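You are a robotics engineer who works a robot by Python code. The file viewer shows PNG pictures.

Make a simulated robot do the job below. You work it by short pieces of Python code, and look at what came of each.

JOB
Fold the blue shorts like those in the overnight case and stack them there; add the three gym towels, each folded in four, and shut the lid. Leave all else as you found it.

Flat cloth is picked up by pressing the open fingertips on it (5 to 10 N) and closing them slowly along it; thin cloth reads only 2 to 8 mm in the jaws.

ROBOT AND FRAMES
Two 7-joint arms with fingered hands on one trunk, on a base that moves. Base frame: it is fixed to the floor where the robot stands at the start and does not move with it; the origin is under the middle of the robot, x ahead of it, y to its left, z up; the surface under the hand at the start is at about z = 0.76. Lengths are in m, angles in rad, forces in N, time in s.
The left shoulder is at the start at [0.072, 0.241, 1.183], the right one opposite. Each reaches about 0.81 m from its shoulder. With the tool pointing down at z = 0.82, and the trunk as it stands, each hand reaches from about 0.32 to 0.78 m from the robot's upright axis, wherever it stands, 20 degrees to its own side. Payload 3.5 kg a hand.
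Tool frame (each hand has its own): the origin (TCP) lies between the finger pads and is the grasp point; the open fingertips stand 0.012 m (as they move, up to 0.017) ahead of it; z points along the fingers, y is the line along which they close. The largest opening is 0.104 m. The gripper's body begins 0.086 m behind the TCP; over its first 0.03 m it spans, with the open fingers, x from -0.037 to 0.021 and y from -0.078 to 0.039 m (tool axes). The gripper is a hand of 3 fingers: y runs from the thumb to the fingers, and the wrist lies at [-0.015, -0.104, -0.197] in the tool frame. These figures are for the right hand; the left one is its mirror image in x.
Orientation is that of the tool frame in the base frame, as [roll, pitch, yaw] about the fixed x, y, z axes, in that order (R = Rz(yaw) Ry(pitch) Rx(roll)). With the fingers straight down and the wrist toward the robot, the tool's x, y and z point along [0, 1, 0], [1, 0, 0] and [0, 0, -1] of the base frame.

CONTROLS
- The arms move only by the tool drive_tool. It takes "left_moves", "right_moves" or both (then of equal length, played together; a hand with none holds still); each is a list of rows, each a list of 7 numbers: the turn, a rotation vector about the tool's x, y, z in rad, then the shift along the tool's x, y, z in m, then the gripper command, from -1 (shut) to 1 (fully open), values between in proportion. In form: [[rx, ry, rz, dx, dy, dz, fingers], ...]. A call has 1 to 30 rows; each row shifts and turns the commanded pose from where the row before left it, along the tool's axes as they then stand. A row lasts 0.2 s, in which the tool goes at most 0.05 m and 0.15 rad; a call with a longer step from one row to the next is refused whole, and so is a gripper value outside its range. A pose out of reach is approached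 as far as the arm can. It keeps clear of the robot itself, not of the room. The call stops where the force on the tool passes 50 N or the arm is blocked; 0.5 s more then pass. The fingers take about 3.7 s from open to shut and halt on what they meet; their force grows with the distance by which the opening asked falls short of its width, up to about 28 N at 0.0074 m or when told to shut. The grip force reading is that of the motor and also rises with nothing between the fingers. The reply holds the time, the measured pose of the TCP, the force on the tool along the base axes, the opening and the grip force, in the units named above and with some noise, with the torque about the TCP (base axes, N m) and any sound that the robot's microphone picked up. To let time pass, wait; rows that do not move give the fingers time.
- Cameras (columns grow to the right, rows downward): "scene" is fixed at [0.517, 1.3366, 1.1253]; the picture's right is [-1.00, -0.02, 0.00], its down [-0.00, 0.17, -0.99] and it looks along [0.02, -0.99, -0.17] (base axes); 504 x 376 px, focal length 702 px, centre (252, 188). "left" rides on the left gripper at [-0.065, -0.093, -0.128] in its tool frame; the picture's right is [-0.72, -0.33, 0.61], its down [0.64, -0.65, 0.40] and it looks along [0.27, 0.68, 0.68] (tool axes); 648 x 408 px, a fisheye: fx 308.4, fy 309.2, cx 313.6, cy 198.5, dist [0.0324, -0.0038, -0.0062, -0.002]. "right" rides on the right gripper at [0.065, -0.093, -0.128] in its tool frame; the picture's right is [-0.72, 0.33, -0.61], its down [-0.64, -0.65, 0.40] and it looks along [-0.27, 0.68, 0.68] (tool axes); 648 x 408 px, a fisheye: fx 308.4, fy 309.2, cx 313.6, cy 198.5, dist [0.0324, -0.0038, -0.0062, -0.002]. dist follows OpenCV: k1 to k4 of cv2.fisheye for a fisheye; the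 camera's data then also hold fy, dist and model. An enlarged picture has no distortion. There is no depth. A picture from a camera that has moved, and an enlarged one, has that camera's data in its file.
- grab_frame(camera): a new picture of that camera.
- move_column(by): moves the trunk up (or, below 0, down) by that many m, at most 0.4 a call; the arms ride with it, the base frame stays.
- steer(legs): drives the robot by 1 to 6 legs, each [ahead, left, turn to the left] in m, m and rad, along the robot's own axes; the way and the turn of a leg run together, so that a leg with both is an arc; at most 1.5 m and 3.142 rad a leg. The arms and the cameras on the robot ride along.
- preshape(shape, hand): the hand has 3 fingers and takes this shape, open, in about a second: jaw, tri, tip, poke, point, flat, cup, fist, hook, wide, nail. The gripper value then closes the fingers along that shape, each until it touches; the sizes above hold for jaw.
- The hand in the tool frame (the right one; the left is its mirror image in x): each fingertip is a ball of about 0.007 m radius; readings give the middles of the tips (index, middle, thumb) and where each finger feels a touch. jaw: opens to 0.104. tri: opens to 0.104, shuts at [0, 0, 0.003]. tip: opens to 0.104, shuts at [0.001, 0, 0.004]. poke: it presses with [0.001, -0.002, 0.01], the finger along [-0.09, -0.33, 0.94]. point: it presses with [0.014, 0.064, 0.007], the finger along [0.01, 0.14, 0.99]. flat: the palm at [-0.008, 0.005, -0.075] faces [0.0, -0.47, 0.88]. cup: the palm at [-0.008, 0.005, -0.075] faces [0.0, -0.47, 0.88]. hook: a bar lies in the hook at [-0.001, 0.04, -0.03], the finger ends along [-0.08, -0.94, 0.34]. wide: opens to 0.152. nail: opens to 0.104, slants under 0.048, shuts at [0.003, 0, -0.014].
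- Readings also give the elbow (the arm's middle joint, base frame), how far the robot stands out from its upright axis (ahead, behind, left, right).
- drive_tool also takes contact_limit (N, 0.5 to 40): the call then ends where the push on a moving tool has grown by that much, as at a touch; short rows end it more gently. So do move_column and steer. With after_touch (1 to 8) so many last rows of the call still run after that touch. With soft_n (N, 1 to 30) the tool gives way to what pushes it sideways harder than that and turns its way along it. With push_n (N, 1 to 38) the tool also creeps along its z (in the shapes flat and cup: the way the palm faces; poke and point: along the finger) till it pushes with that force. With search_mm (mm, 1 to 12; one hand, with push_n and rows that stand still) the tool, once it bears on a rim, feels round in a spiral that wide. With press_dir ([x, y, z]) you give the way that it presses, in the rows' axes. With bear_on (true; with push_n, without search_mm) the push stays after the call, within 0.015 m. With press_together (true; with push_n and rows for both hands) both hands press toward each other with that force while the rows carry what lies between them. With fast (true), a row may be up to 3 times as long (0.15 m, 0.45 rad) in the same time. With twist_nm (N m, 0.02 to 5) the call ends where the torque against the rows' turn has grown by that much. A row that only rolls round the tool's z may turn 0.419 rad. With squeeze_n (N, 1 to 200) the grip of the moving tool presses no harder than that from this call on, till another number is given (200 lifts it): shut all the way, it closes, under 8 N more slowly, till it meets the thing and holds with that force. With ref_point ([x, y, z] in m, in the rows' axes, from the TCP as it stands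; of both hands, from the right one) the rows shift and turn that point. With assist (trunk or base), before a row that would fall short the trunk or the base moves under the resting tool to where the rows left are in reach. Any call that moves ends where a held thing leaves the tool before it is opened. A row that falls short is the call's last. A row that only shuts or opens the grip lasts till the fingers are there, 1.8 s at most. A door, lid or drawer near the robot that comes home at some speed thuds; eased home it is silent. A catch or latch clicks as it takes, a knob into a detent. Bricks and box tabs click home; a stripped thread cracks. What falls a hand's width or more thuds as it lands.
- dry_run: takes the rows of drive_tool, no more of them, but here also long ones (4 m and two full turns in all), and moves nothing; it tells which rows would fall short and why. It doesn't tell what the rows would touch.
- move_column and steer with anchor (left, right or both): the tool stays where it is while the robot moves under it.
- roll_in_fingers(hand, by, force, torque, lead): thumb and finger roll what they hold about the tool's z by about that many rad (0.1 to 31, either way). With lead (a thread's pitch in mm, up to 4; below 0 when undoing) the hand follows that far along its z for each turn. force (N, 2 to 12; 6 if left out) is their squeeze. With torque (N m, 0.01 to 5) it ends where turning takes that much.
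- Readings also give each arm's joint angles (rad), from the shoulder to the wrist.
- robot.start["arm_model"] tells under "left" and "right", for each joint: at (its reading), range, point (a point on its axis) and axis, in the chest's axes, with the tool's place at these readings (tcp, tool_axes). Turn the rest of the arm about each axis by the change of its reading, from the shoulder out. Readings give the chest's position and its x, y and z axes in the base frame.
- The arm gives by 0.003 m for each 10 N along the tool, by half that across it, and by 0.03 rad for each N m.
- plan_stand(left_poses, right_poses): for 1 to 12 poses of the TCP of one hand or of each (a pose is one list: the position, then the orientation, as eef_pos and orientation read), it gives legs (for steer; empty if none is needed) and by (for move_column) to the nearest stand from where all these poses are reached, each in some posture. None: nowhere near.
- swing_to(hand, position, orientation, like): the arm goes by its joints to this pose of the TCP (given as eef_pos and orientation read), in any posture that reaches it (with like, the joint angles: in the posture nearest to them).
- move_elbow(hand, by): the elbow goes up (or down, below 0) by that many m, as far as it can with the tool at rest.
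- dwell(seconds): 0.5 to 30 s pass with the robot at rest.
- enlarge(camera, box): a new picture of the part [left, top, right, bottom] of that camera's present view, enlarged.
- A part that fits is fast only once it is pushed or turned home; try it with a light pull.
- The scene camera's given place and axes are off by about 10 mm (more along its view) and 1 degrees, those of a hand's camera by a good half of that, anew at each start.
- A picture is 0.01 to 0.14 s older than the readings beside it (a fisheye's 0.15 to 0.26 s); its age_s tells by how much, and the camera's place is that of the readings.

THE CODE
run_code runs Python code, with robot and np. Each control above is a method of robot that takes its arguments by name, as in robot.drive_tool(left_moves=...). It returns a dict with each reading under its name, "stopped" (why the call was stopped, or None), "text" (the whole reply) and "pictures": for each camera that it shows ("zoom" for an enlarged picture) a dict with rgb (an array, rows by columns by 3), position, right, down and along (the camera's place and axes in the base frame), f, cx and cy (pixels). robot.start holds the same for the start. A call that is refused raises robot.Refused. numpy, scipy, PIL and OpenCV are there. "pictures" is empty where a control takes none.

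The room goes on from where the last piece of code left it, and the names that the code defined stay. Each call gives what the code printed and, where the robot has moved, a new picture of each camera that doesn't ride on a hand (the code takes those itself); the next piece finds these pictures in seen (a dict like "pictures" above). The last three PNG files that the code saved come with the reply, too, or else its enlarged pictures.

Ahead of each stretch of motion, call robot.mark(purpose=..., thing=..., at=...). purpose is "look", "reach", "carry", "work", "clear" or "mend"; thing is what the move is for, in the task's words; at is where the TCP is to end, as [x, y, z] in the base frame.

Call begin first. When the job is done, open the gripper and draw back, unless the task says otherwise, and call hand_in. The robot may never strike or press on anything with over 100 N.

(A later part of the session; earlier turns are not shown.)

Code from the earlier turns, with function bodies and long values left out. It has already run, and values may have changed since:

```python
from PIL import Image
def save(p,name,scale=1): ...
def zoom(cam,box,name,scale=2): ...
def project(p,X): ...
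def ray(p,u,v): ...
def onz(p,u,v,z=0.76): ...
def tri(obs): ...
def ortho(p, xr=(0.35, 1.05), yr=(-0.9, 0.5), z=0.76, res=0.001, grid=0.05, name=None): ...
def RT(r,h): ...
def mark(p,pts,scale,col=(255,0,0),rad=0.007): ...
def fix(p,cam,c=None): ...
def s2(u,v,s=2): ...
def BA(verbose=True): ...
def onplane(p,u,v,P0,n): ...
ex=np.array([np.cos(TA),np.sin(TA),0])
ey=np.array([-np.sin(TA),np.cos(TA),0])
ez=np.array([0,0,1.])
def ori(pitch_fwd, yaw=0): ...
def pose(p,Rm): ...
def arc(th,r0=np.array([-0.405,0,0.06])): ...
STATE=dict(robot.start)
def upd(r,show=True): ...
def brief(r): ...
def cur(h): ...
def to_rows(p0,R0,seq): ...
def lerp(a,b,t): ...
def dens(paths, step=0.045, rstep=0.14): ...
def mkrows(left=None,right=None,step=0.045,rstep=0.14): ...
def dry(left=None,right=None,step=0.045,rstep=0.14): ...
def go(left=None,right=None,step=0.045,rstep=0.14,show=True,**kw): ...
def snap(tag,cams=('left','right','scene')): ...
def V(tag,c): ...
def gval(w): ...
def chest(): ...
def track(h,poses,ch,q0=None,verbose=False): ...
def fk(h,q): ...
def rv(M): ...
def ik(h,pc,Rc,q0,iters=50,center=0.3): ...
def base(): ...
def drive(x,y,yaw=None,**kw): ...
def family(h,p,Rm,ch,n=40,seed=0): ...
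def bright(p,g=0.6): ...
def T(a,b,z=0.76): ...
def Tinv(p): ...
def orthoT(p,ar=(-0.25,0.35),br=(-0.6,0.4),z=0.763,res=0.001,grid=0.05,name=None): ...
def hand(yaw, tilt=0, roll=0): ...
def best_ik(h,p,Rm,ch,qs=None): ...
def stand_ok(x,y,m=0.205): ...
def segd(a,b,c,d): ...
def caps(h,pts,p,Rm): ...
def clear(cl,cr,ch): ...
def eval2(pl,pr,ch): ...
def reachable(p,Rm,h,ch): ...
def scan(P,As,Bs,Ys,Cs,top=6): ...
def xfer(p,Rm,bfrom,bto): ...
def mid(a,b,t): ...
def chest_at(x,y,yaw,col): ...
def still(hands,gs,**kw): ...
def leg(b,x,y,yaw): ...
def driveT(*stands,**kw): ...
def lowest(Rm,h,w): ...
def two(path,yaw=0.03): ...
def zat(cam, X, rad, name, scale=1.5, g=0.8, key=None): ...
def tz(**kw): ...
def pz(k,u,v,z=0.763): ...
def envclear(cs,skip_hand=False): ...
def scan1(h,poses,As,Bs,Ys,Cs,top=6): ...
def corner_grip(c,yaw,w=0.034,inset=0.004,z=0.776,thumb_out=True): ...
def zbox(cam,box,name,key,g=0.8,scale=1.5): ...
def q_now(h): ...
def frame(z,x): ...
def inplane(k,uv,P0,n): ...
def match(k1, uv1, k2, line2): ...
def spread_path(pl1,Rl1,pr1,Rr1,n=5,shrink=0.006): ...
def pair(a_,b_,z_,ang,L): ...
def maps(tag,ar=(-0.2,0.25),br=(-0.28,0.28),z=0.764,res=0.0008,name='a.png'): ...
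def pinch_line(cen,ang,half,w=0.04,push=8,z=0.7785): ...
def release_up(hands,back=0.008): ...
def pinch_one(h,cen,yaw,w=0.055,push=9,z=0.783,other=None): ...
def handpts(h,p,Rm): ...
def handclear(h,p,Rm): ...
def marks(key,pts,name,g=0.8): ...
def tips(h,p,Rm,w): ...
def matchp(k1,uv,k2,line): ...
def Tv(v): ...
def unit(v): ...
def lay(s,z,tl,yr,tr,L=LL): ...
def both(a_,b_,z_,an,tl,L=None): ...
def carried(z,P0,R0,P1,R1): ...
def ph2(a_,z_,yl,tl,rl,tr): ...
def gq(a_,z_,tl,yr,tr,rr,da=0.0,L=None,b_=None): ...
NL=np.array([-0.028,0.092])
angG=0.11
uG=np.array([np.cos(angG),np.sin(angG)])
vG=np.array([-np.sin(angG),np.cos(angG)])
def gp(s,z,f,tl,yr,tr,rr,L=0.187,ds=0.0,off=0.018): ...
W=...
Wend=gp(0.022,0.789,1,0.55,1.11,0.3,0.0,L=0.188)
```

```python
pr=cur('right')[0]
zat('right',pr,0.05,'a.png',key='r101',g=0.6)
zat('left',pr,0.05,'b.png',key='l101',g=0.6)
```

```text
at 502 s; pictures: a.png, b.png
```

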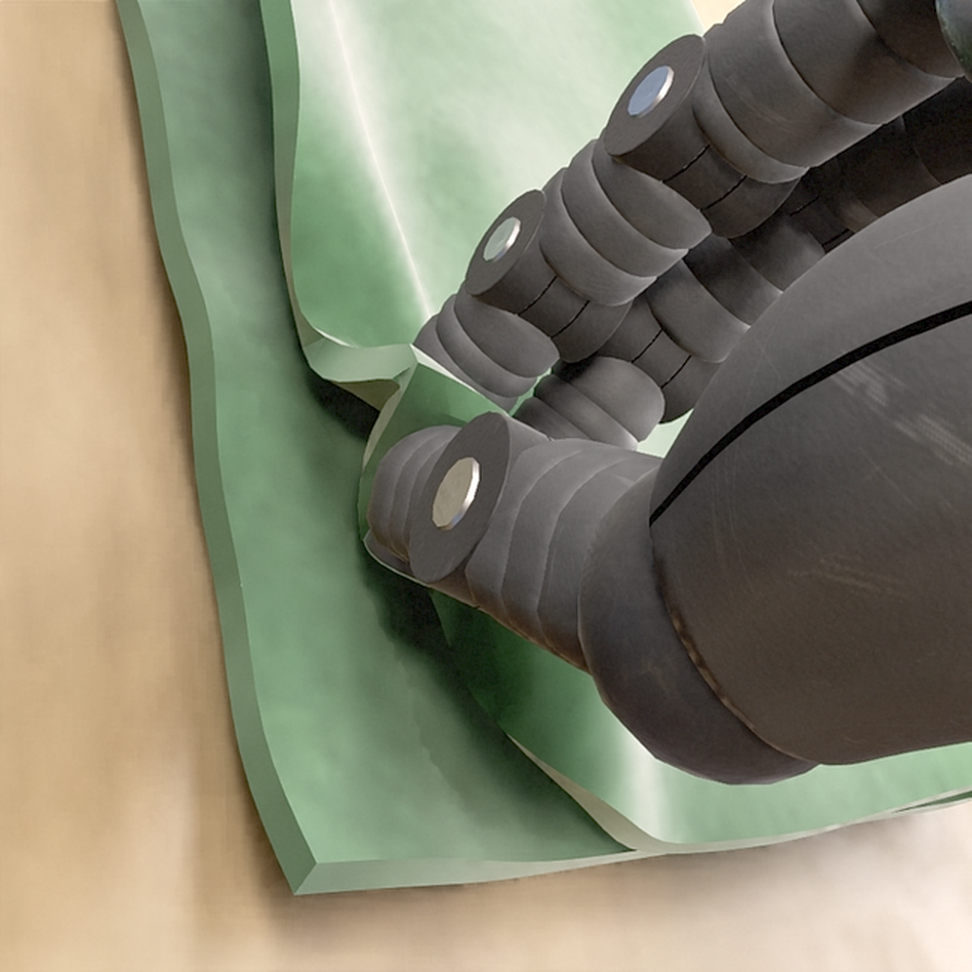

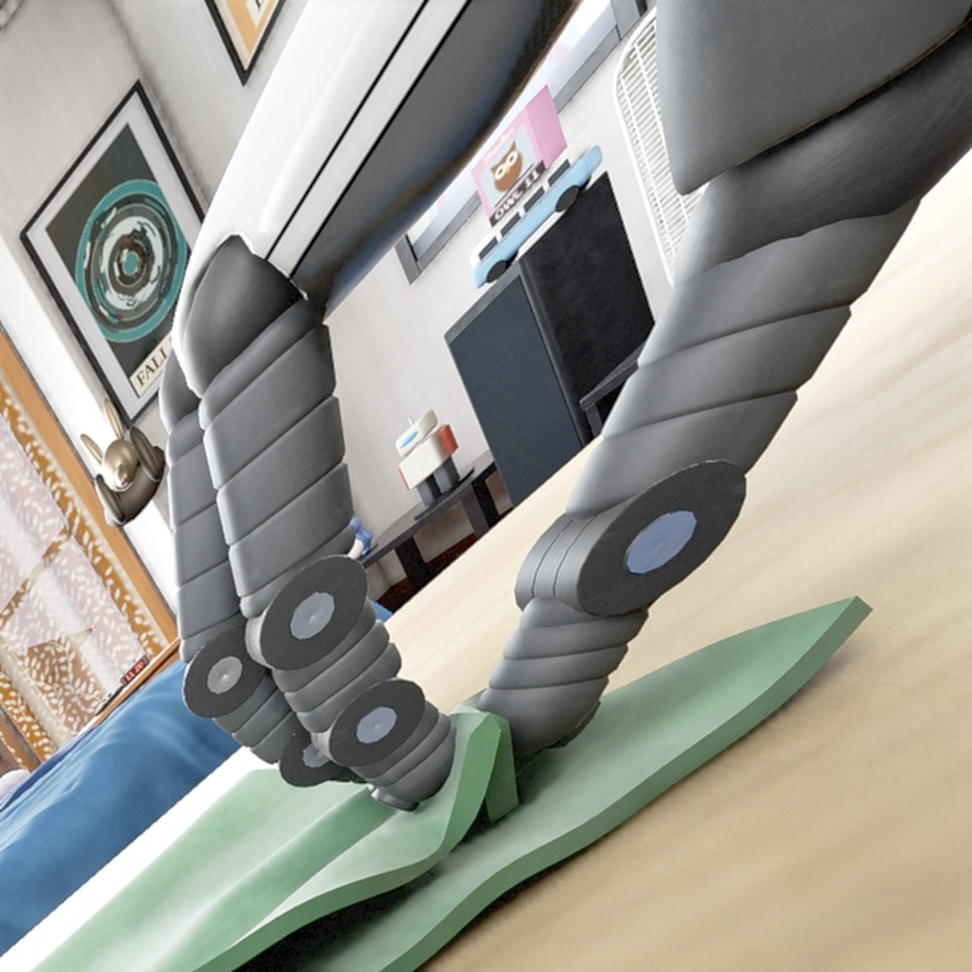

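```python
pl,Rl=cur('left'); pr,Rr=cur('right')
u3=uG[0]*ex+uG[1]*ey; v3=vG[0]*ex+vG[1]*ey
robot.mark(purpose='clear',thing='green gym towel',at=list(pr+0.07*ez))
still(['left','right'],{'left':[gval(0.012),gval(0.02),gval(0.028),gval(0.028),gval(0.028)],'right':[gval(0.012),gval(0.022),gval(0.032),gval(0.04),gval(0.04)]})
go(left=[(pl-0.015*u3+0.008*ez,None,gval(0.03)),(pl-0.04*u3+0.03*ez,),(pl-0.055*u3+0.075*ez,)],
   right=[(pr+0.012*ez-0.002*u3,None,gval(0.045)),(pr+0.04*ez-0.006*u3,None,gval(0.05)),(pr+0.08*ez-0.005*u3,None,gval(0.06))],step=[0.012,0.02,0.04])
snap(102)
zat('scene',T(0.07,0,0.80),0.13,'a.png',key='s102')
Image.fromarray(np.hstack([V(102,'left')['rgb'],V(102,'right')['rgb']])).resize((1944,612)).save('b.png')
maps(102,name='c.png',z=0.768)
```

```text
t=504.3 stopped=None
 l p=[0.6579, 0.0223, 0.7895] o=[2.597, 0.002, 1.622] F=[-2.1, 0.3, -0.9] w=0.0290 g=0.1 q=[1.03, 0.45, -2.0, 1.74, -0.38, -1.54, 2.09]
 r p=[0.6666, -0.1666, 0.7887] o=[2.843, 0.002, 2.628] F=[1.0, -0.8, 0.2] w=0.0396 g=0.1 q=[0.85, 0.61, -1.28, 1.42, 1.58, -0.42, -0.79]
 left joints allow a turn about the tool's z of: [1.92, -2.269] | right joints allow a turn about the tool's z of: [0.0, -2.269]
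t=506.1 stopped=None
 l p=[0.6024, 0.0202, 0.8645] o=[2.597, 0.002, 1.622] F=[-2.0, 0.3, -1.2] w=0.0308 g=0.0 q=[1.1, 0.5, -2.01, 2.12, -0.36, -1.82, 1.97]
 r p=[0.6611, -0.1664, 0.8687] o=[2.843, 0.003, 2.626] F=[0.7, -1.2, -0.7] w=0.0587 g=0.0 q=[0.96, 0.73, -1.28, 1.69, 1.36, -0.52, -0.41]
 left joints allow a turn about the tool's z of: [1.92, -1.396] | right joints allow a turn about the tool's z of: [0.0, -2.793]
at 506 s; pictures: scene, a.png, b.png, c.png
```

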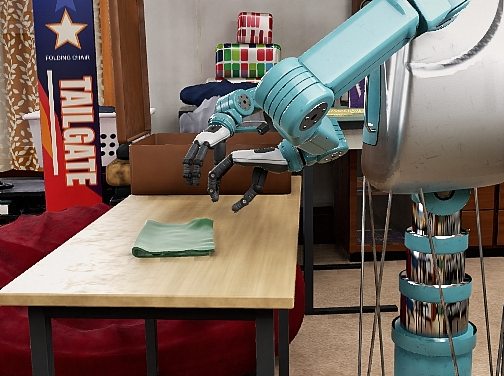

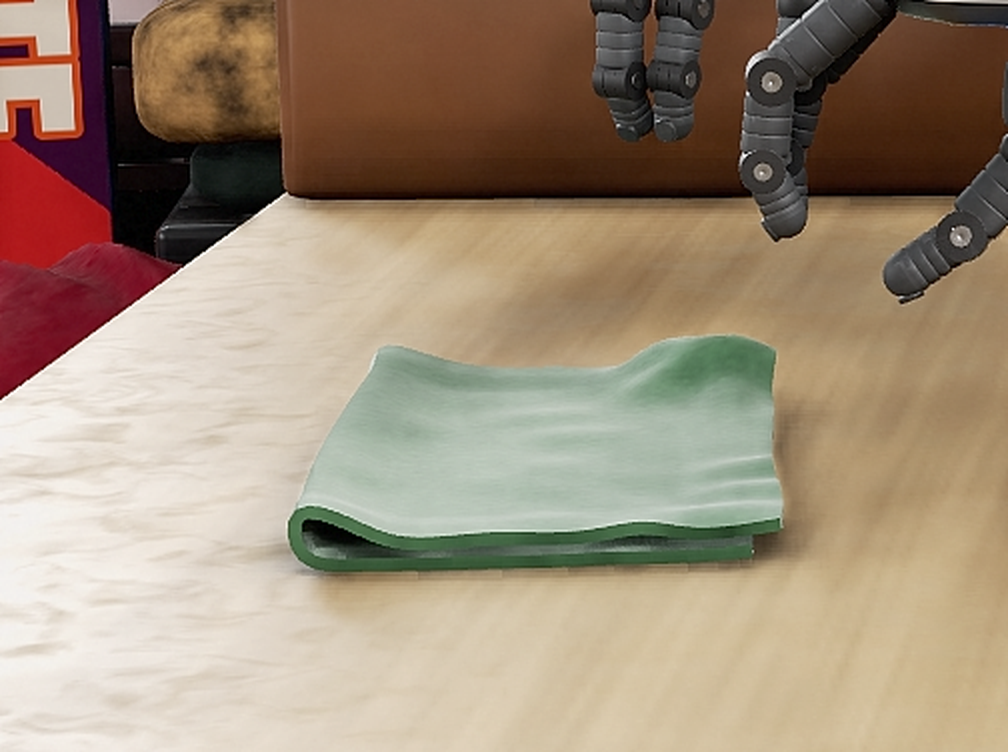

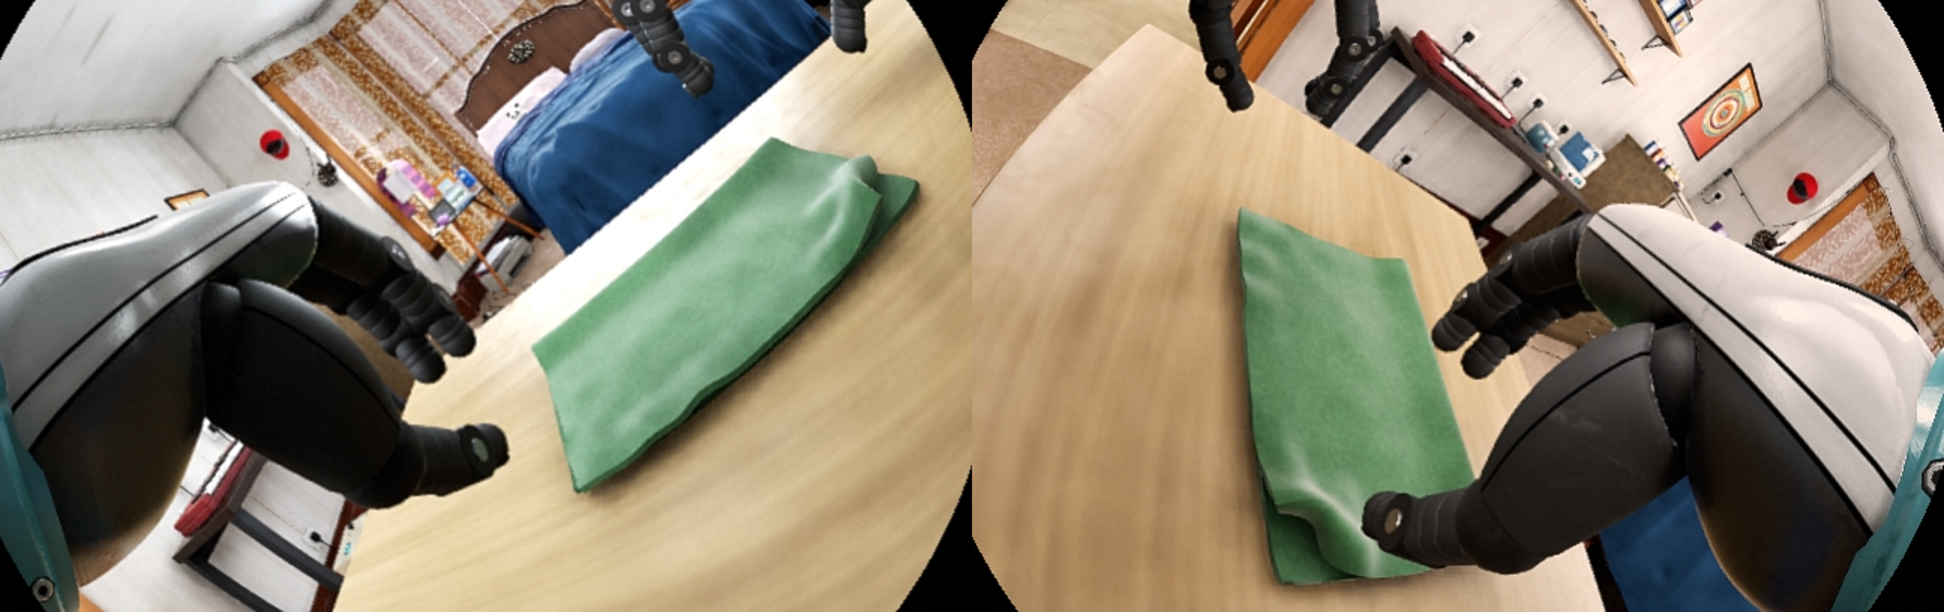

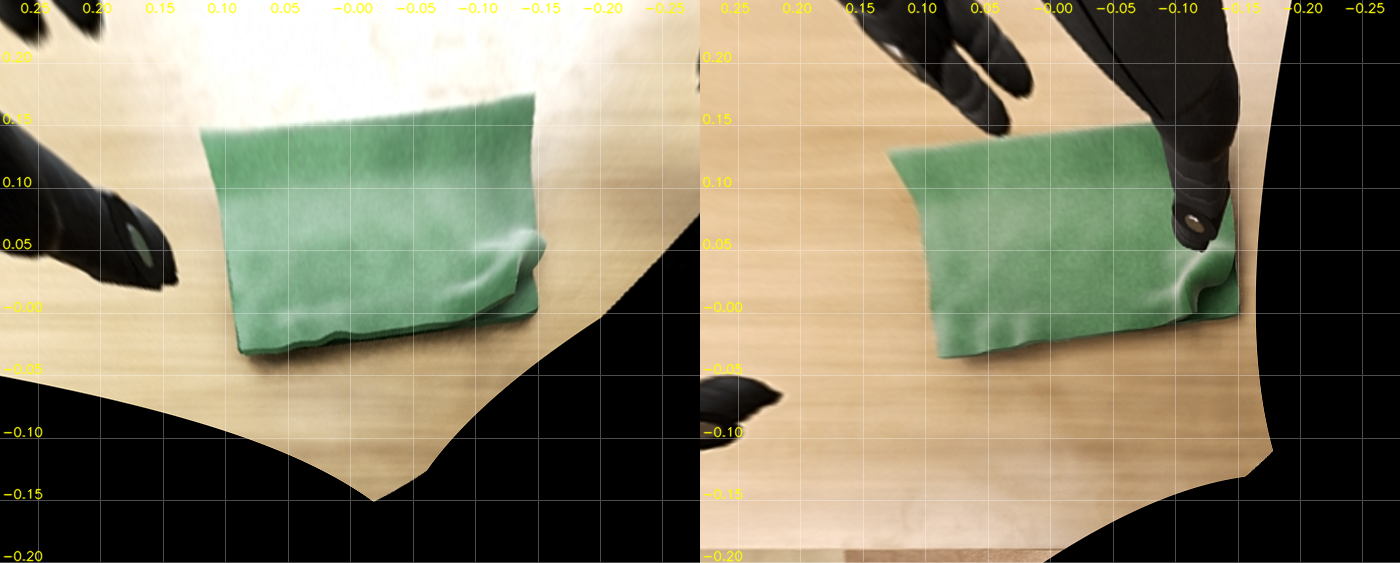

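```python
X=T(0.02,-0.125,0.775)
zat('right',X,0.05,'a.png',key='r102',g=0.7)
zat('left',X,0.06,'b.png',key='l102',g=0.7)
zat('scene',X,0.05,'c.png',key='s102b',g=0.7)
```

```text
at 506 s; pictures: a.png, b.png, c.png
```

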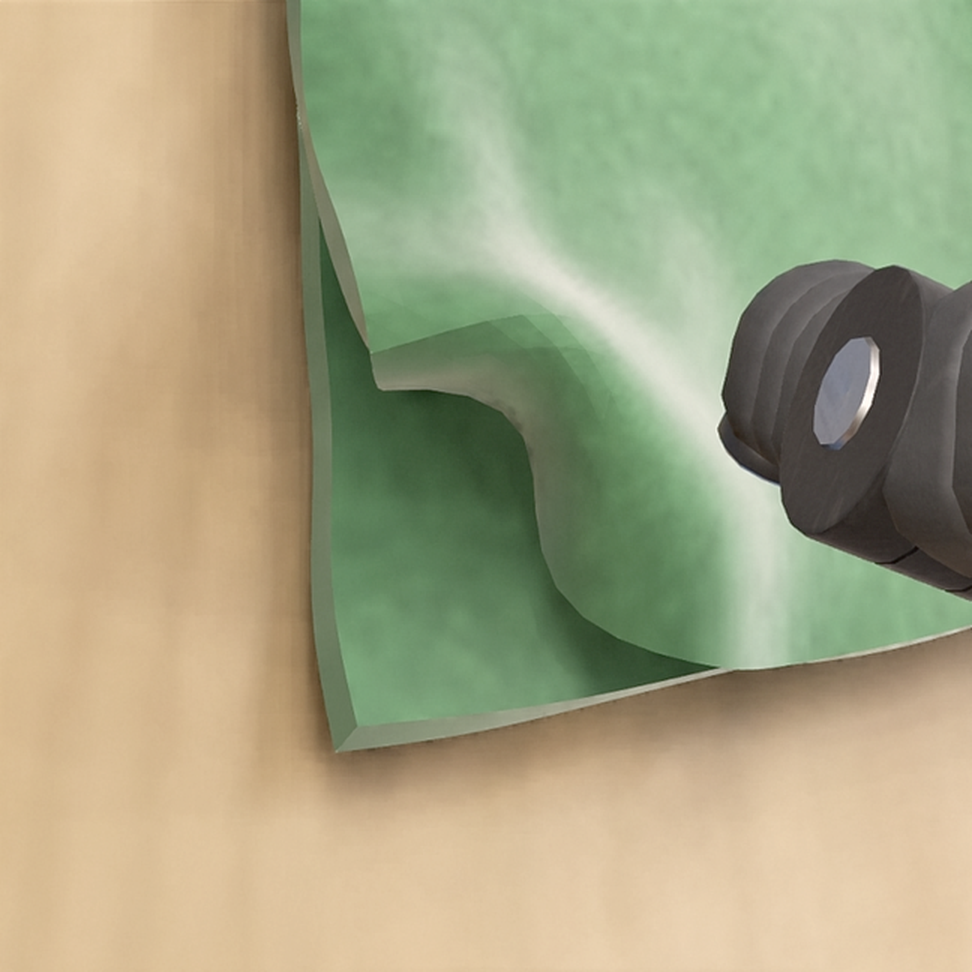

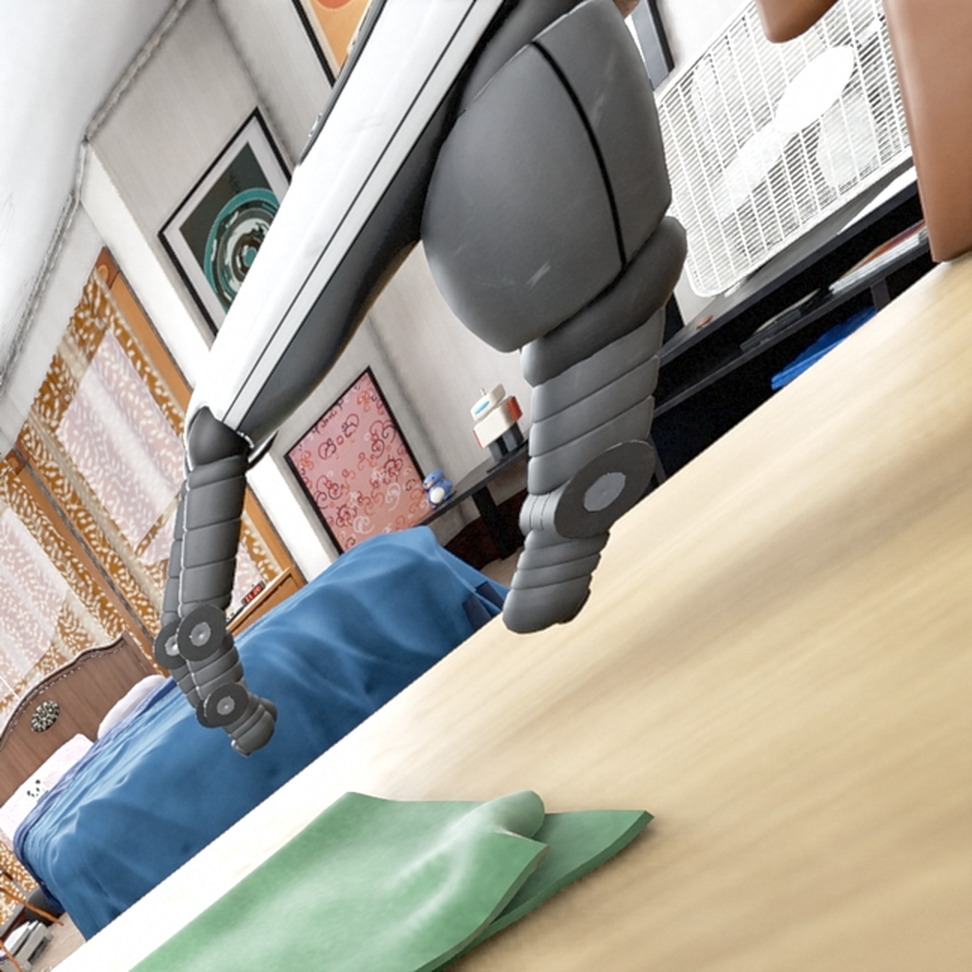

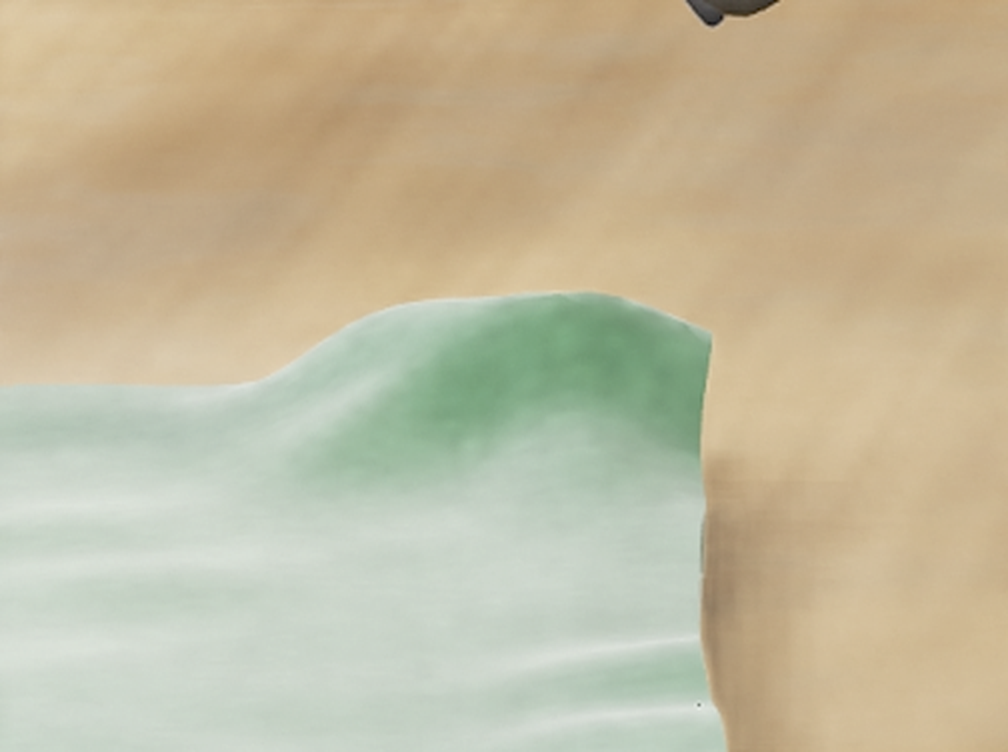

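```python
cenG=np.array([-0.015,-0.031])+0.081*uG
print(cenG)
G=T(cenG[0],cenG[1],0.783); Rg=hand(np.pi/2+angG)
Lp=(T(-0.09,0.17,1.0),hand(-0.2,0.2),gval(0.04))
t=dry(left=[Lp,(None,),(None,)],right=[(G+0.06*ez,Rg,gval(0.065)),(G+0.018*ez,),(G-0.008*ez,)])
print(STATE['trunk travel left (down, up)'],STATE['chest position'])
```

```text
[ 0.0655 -0.0221]
7 rows: left hand would fall short: row 3, 4, 5 (row 3: joint 4 at its end (1 is at the shoulder); short by 0.008 m and 0.017 rad; the last pose is in reach with the trunk moved by 0.1 m; with assist the robot looks for a place from which the rows are in reach)
right hand would fall short: row 6, 7 (row 6: the arm is stretched; short by 0.005 m and 0.0 rad; the last pose is in reach with the trunk moved by -0.1 m; with assist the robot looks for a place from which the rows are in reach)
left fingertips at the last pose, as now bent (base frame): [[0.597, 0.108, 1.0], [0.601, 0.125, 1.001], [0.557, 0.126, 0.993]]
right fingertips at the last pose, as now bent (base frame): [[0.713, -0.044, 0.771], [0.73, -0.043, 0.771], [0.723, -0.118, 0.772]]
[-0.33, 0.424] [0.2153, -0.0677, 1.2353]
at 506 s; pictures: scene
```

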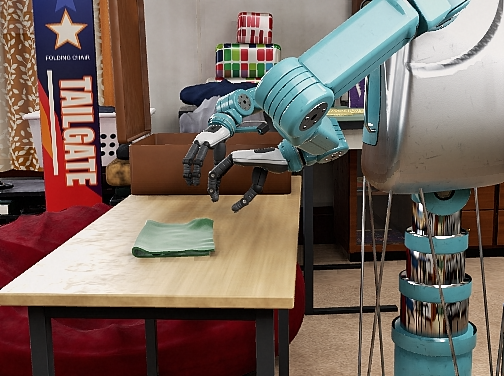

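```python
Lp=(T(-0.03,0.19,0.98),hand(-0.2,0.25),gval(0.04))
t=dry(left=[Lp],right=[(G+0.095*ez,Rg,gval(0.065))])
if t.startswith('every'):
    robot.mark(purpose='reach',thing='green gym towel',at=list(G))
    go(left=[Lp],right=[(G+0.095*ez,Rg,gval(0.065))],step=0.04)
    r=upd(robot.move_column(by=-0.05))
    dry(right=[(G+0.018*ez,),(G-0.012*ez,)])
    snap(103); maps(103,name='c.png',z=0.768)
```

```text
5 rows: every row is in reach
left fingertips at the last pose, as now bent (base frame): [[0.658, 0.125, 0.982], [0.662, 0.141, 0.982], [0.618, 0.143, 0.972]]
right fingertips at the last pose, as now bent (base frame): [[0.714, -0.044, 0.874], [0.73, -0.043, 0.874], [0.723, -0.118, 0.875]]
t=507.6 stopped=None
 l p=[0.638, 0.1368, 0.9804] o=[2.894, -0.002, 1.311] F=[-0.8, -0.2, -1.3] w=0.0400 g=0.1 q=[1.68, 1.23, -1.96, 2.4, 0.36, -0.99, 1.42]
 r p=[0.7208, -0.0798, 0.8778] o=[3.14, -0.007, -3.089] F=[0.7, 0.0, 0.0] w=0.0631 g=0.0 q=[1.28, 0.07, -1.31, 0.76, 1.73, -1.14, -1.19]
 left joints allow a turn about the tool's z of: [0.698, -1.745] | right joints allow a turn about the tool's z of: [2.793, -0.175]
t=508.8 stopped=None
 l p=[0.6381, 0.137, 0.9311] o=[2.892, -0.003, 1.313] F=[-0.5, 0.2, -0.5] w=0.0400 g=0.1 q=[0.9, 1.24, -1.06, 2.46, 0.41, -1.12, 1.14]
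 r p=[0.7211, -0.0798, 0.8287] o=[3.138, -0.005, -3.091] F=[-0.1, 0.1, 0.2] w=0.0631 g=0.2 q=[1.1, 0.01, -0.79, 0.9, 1.22, -1.37, -1.13]
2 rows: every row is in reach
right fingertips at the last pose, as now bent (base frame): [[0.713, -0.043, 0.766], [0.73, -0.042, 0.766], [0.723, -0.121, 0.767]]
at 509 s; pictures: scene, c.png
```

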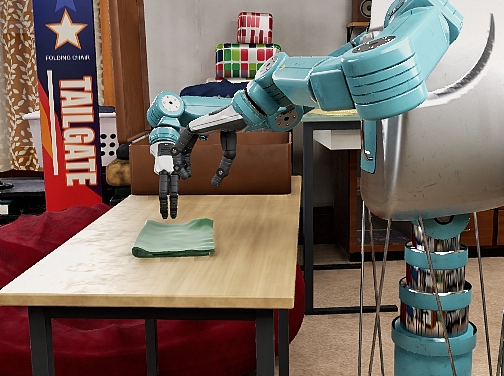

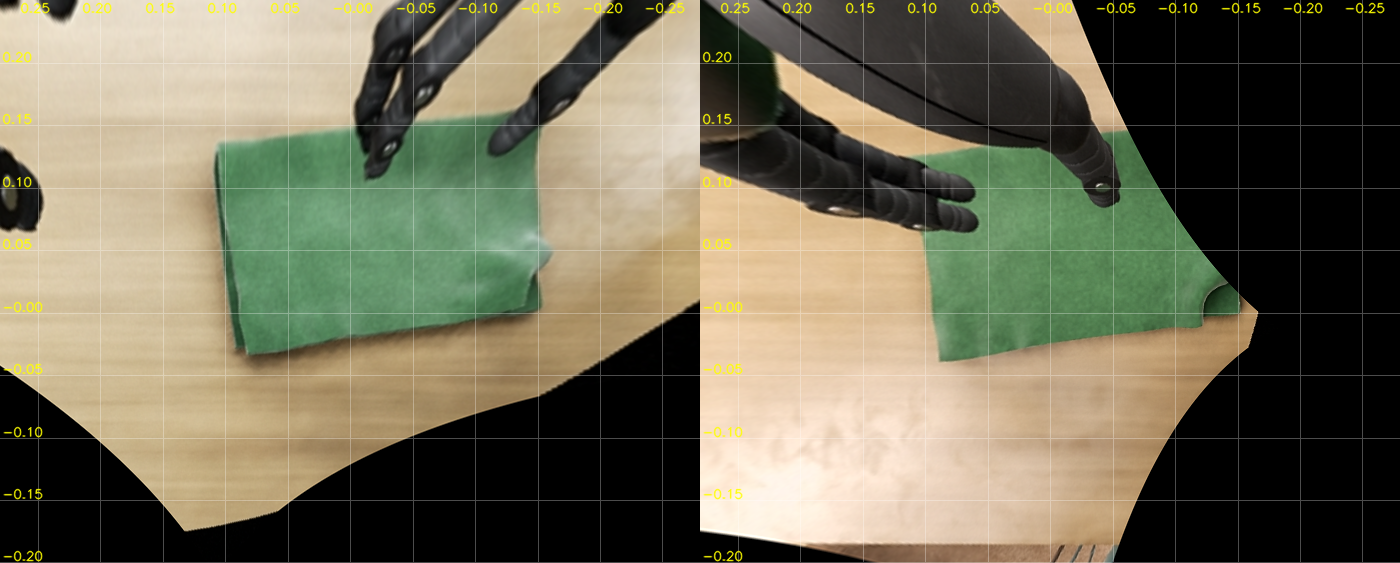

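```python
cenG=np.array([0.063,-0.023]); G=T(cenG[0],cenG[1],0.783); g=gval(0.065)
robot.mark(purpose='reach',thing='green gym towel',at=list(G))
go(right=[(G+0.018*ez,Rg,g),(G,)],step=[0.027,0.01],show=False)
still(['right'],[g]*4,push_n=9)
r=still(['right'],list(np.linspace(g,-1,14)[1:])+[-1],push_n=9)
p,R=cur('right'); print([np.round(R.T@(np.array(t)-p),4) for t in STATE['right_fingertips']] if np.linalg.norm(STATE['right_fingertips'][0])>0.3 else STATE['right_fingertips'])
zat('scene',G,0.11,'a.png',key='s104'); zat('left',G,0.12,'b.png',key='l104'); zat('right',G,0.08,'c.png',key='r104')
```

```text
t=511.0 stopped=None
 l p=[0.638, 0.1367, 0.9304] o=[2.892, -0.003, 1.313] F=[-0.9, -0.2, -0.8] w=0.0400 g=0.1 q=[0.9, 1.24, -1.07, 2.46, 0.41, -1.12, 1.14]
 r p=[0.719, -0.0811, 0.7761] o=[3.142, 0.005, -3.089] F=[-0.4, -1.9, 8.3] w=0.0634 g=0.1 q=[1.06, -0.03, -0.8, 0.75, 1.2, -1.27, -1.27]
 right joints allow a turn about the tool's z of: [2.094, -0.175]
t=516.1 stopped=None
 l p=[0.6378, 0.1368, 0.9306] o=[2.892, -0.002, 1.313] F=[-0.8, -0.2, -0.9] w=0.0400 g=0.1 q=[0.9, 1.24, -1.07, 2.46, 0.41, -1.12, 1.14]
 r p=[0.7187, -0.0801, 0.7753] o=[3.14, 0.004, -3.089] F=[-2.1, -0.2, 9.2] w=0.0114 g=27.8 q=[1.06, -0.03, -0.8, 0.75, 1.2, -1.26, -1.27]
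 right joints allow a turn about the tool's z of: [2.094, -0.175]
[[0.0022, 0.0107, 0.0026], [-0.011, 0.0136, 0.0026], [-0.0013, -0.0067, 0.0006]]
at 516 s; pictures: scene, a.png, b.png, c.png
```

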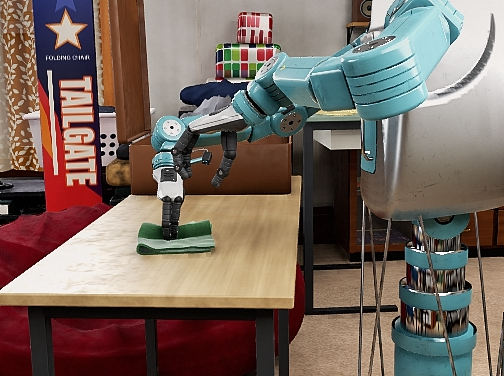

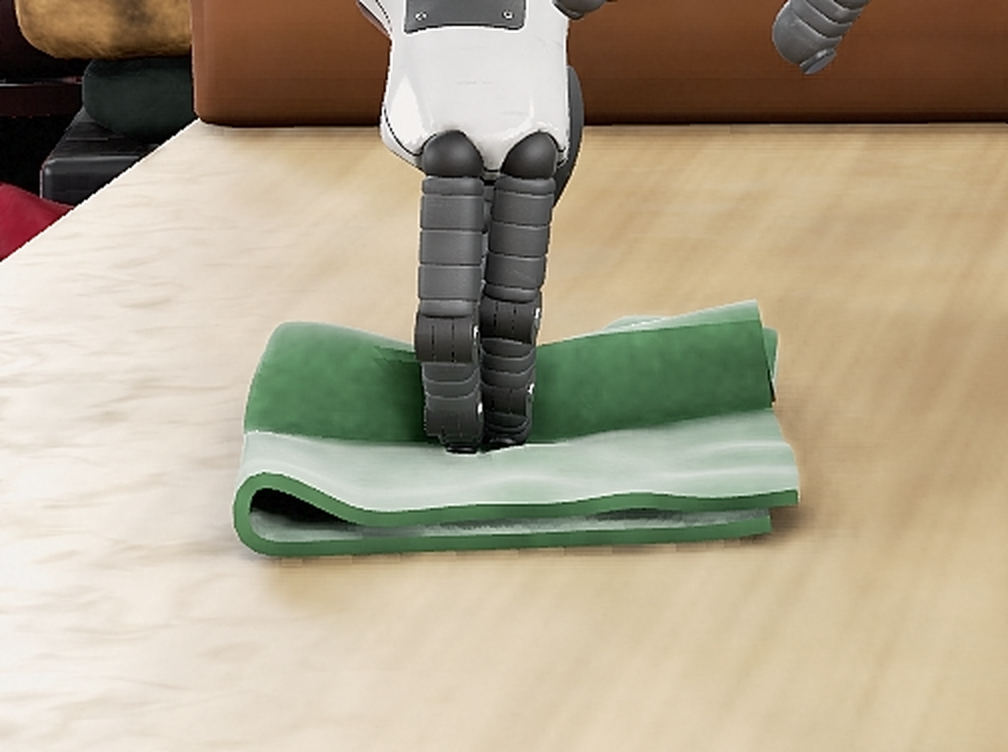

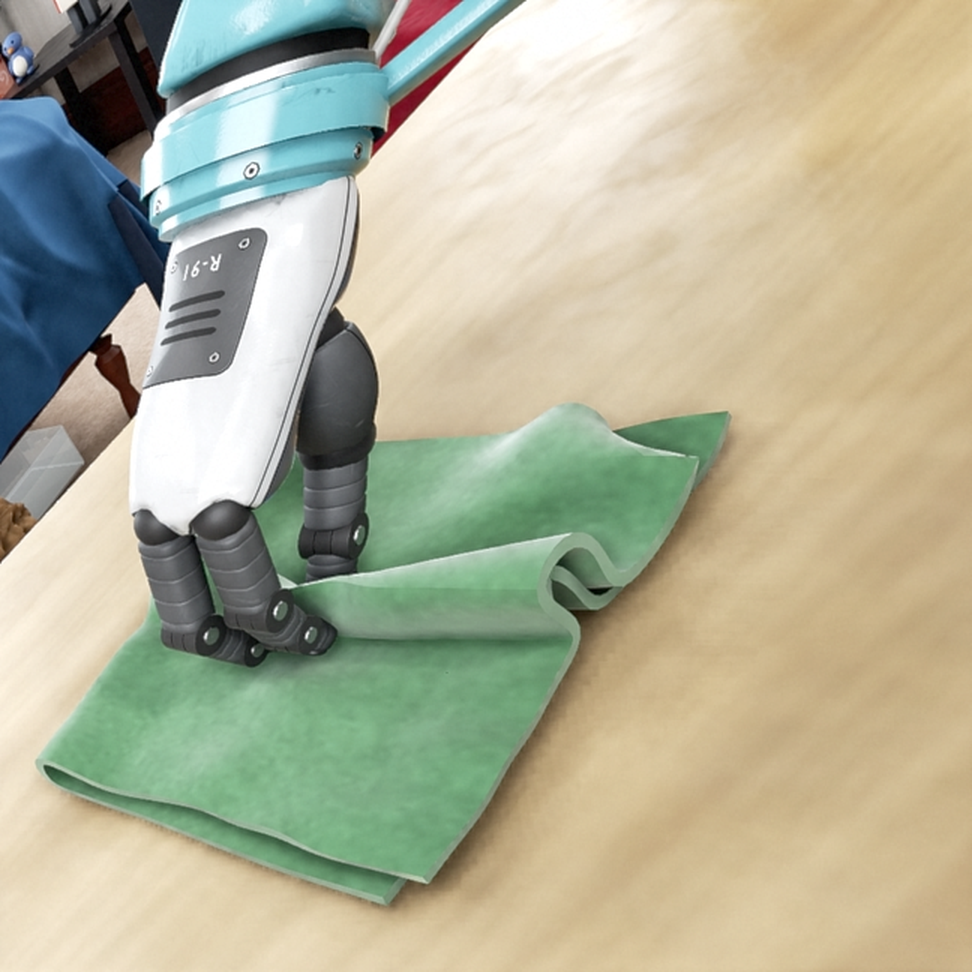

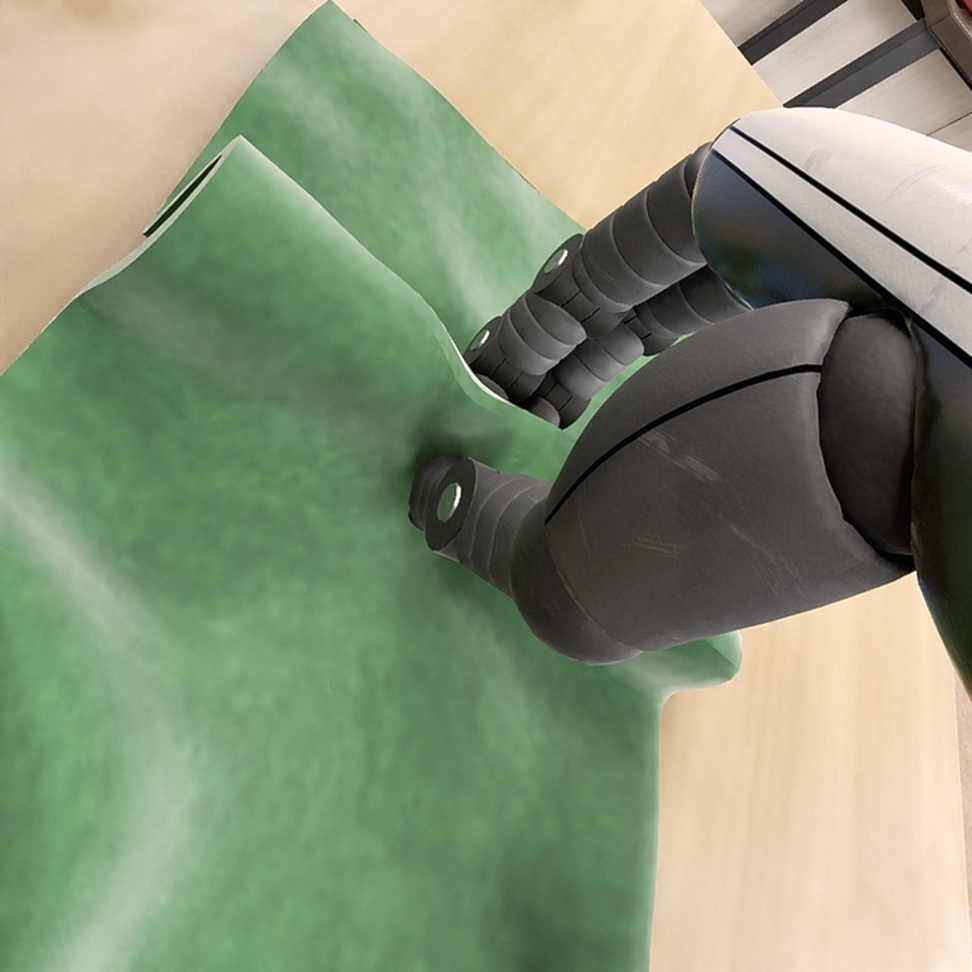

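```python
p,R=cur('right')
robot.mark(purpose='carry',thing='green gym towel',at=list(p+0.17*ez))
go(right=[(p+0.03*ez,),(p+0.11*ez,)],step=[0.012,0.02],show=False)
r=upd(robot.move_column(by=0.06))
p,R=cur('right')
zat('scene',p-0.05*ez,0.11,'a.png',key='s105'); zat('left',p-0.05*ez,0.13,'b.png',key='l105'); zat('right',p-0.05*ez,0.13,'c.png',key='r105')
```

```text
t=519.5 stopped=None
 l p=[0.6387, 0.1367, 0.9892] o=[2.889, -0.003, 1.313] F=[-1.2, 0.2, -0.7] w=0.0400 g=0.1 q=[0.52, 1.08, -0.66, 2.4, 0.45, -1.18, 0.91]
 r p=[0.7189, -0.0814, 0.9391] o=[3.142, 0.002, -3.089] F=[0.9, -0.2, 0.2] w=0.0075 g=27.9 q=[1.09, -0.04, -0.61, 0.92, 1.08, -1.52, -1.11]
at 521 s; pictures: scene, a.png, b.png, c.png
```

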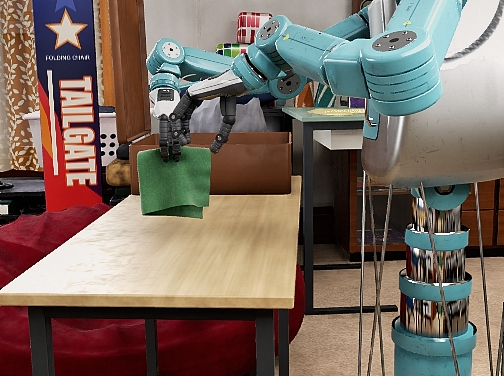

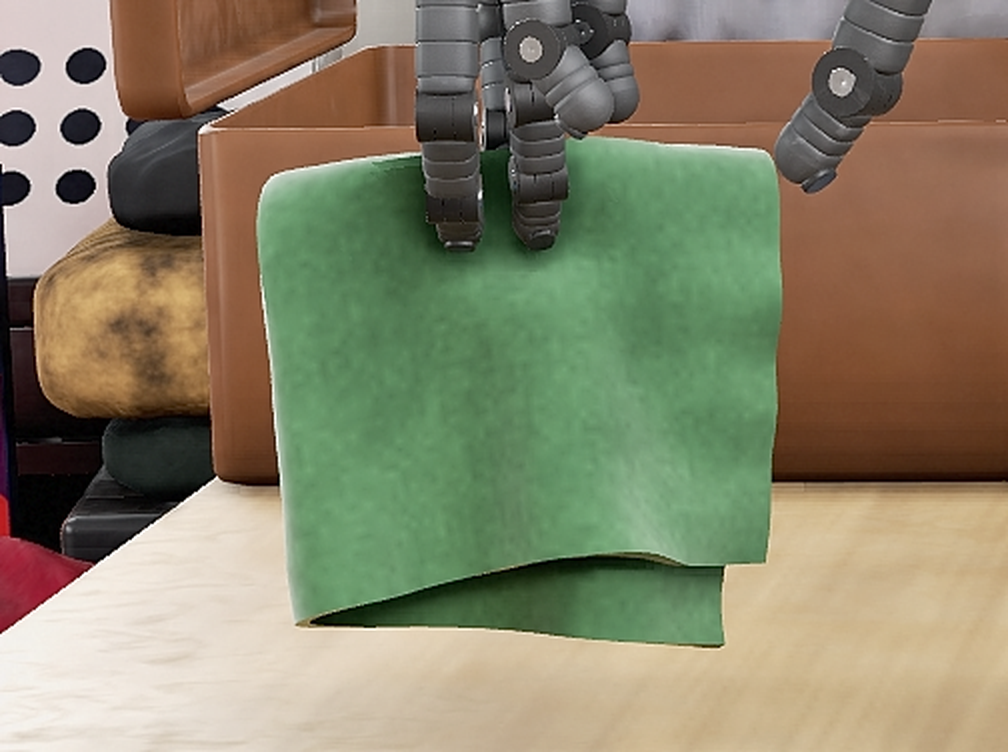

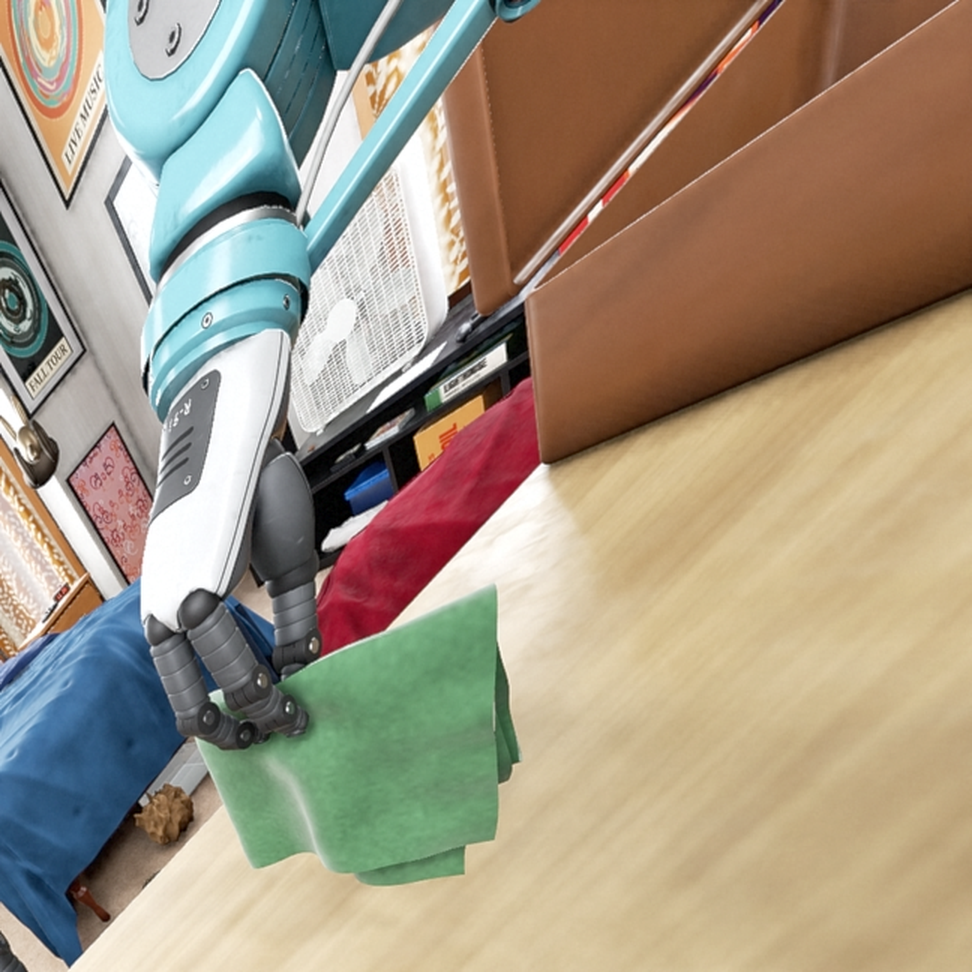

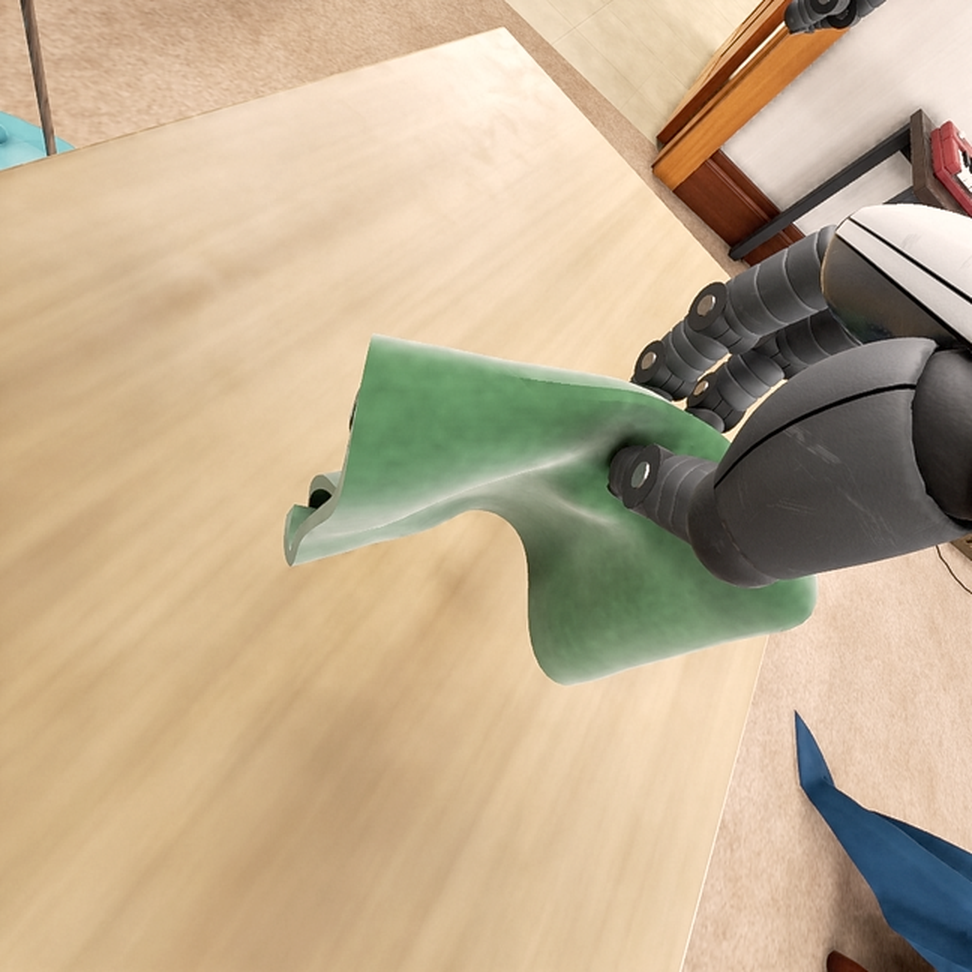

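```python
pc=T(-0.07,-0.24,1.065)
p,R=cur('right')
t=dry(right=[(T(0.02,-0.12,1.01),hand(0.85,0),-1),(pc,hand(0,0),-1)],step=0.03,rstep=0.14)
print(STATE['chest position'],STATE['trunk travel left (down, up)'])
```

```text
13 rows: every row is in reach
right fingertips at the last pose, as now bent (base frame): [[0.583, -0.279, 1.064], [0.584, -0.301, 1.063], [0.565, -0.286, 1.065]]
[0.2134, -0.0675, 1.2455] [-0.339, 0.415]
at 521 s; pictures: scene
```

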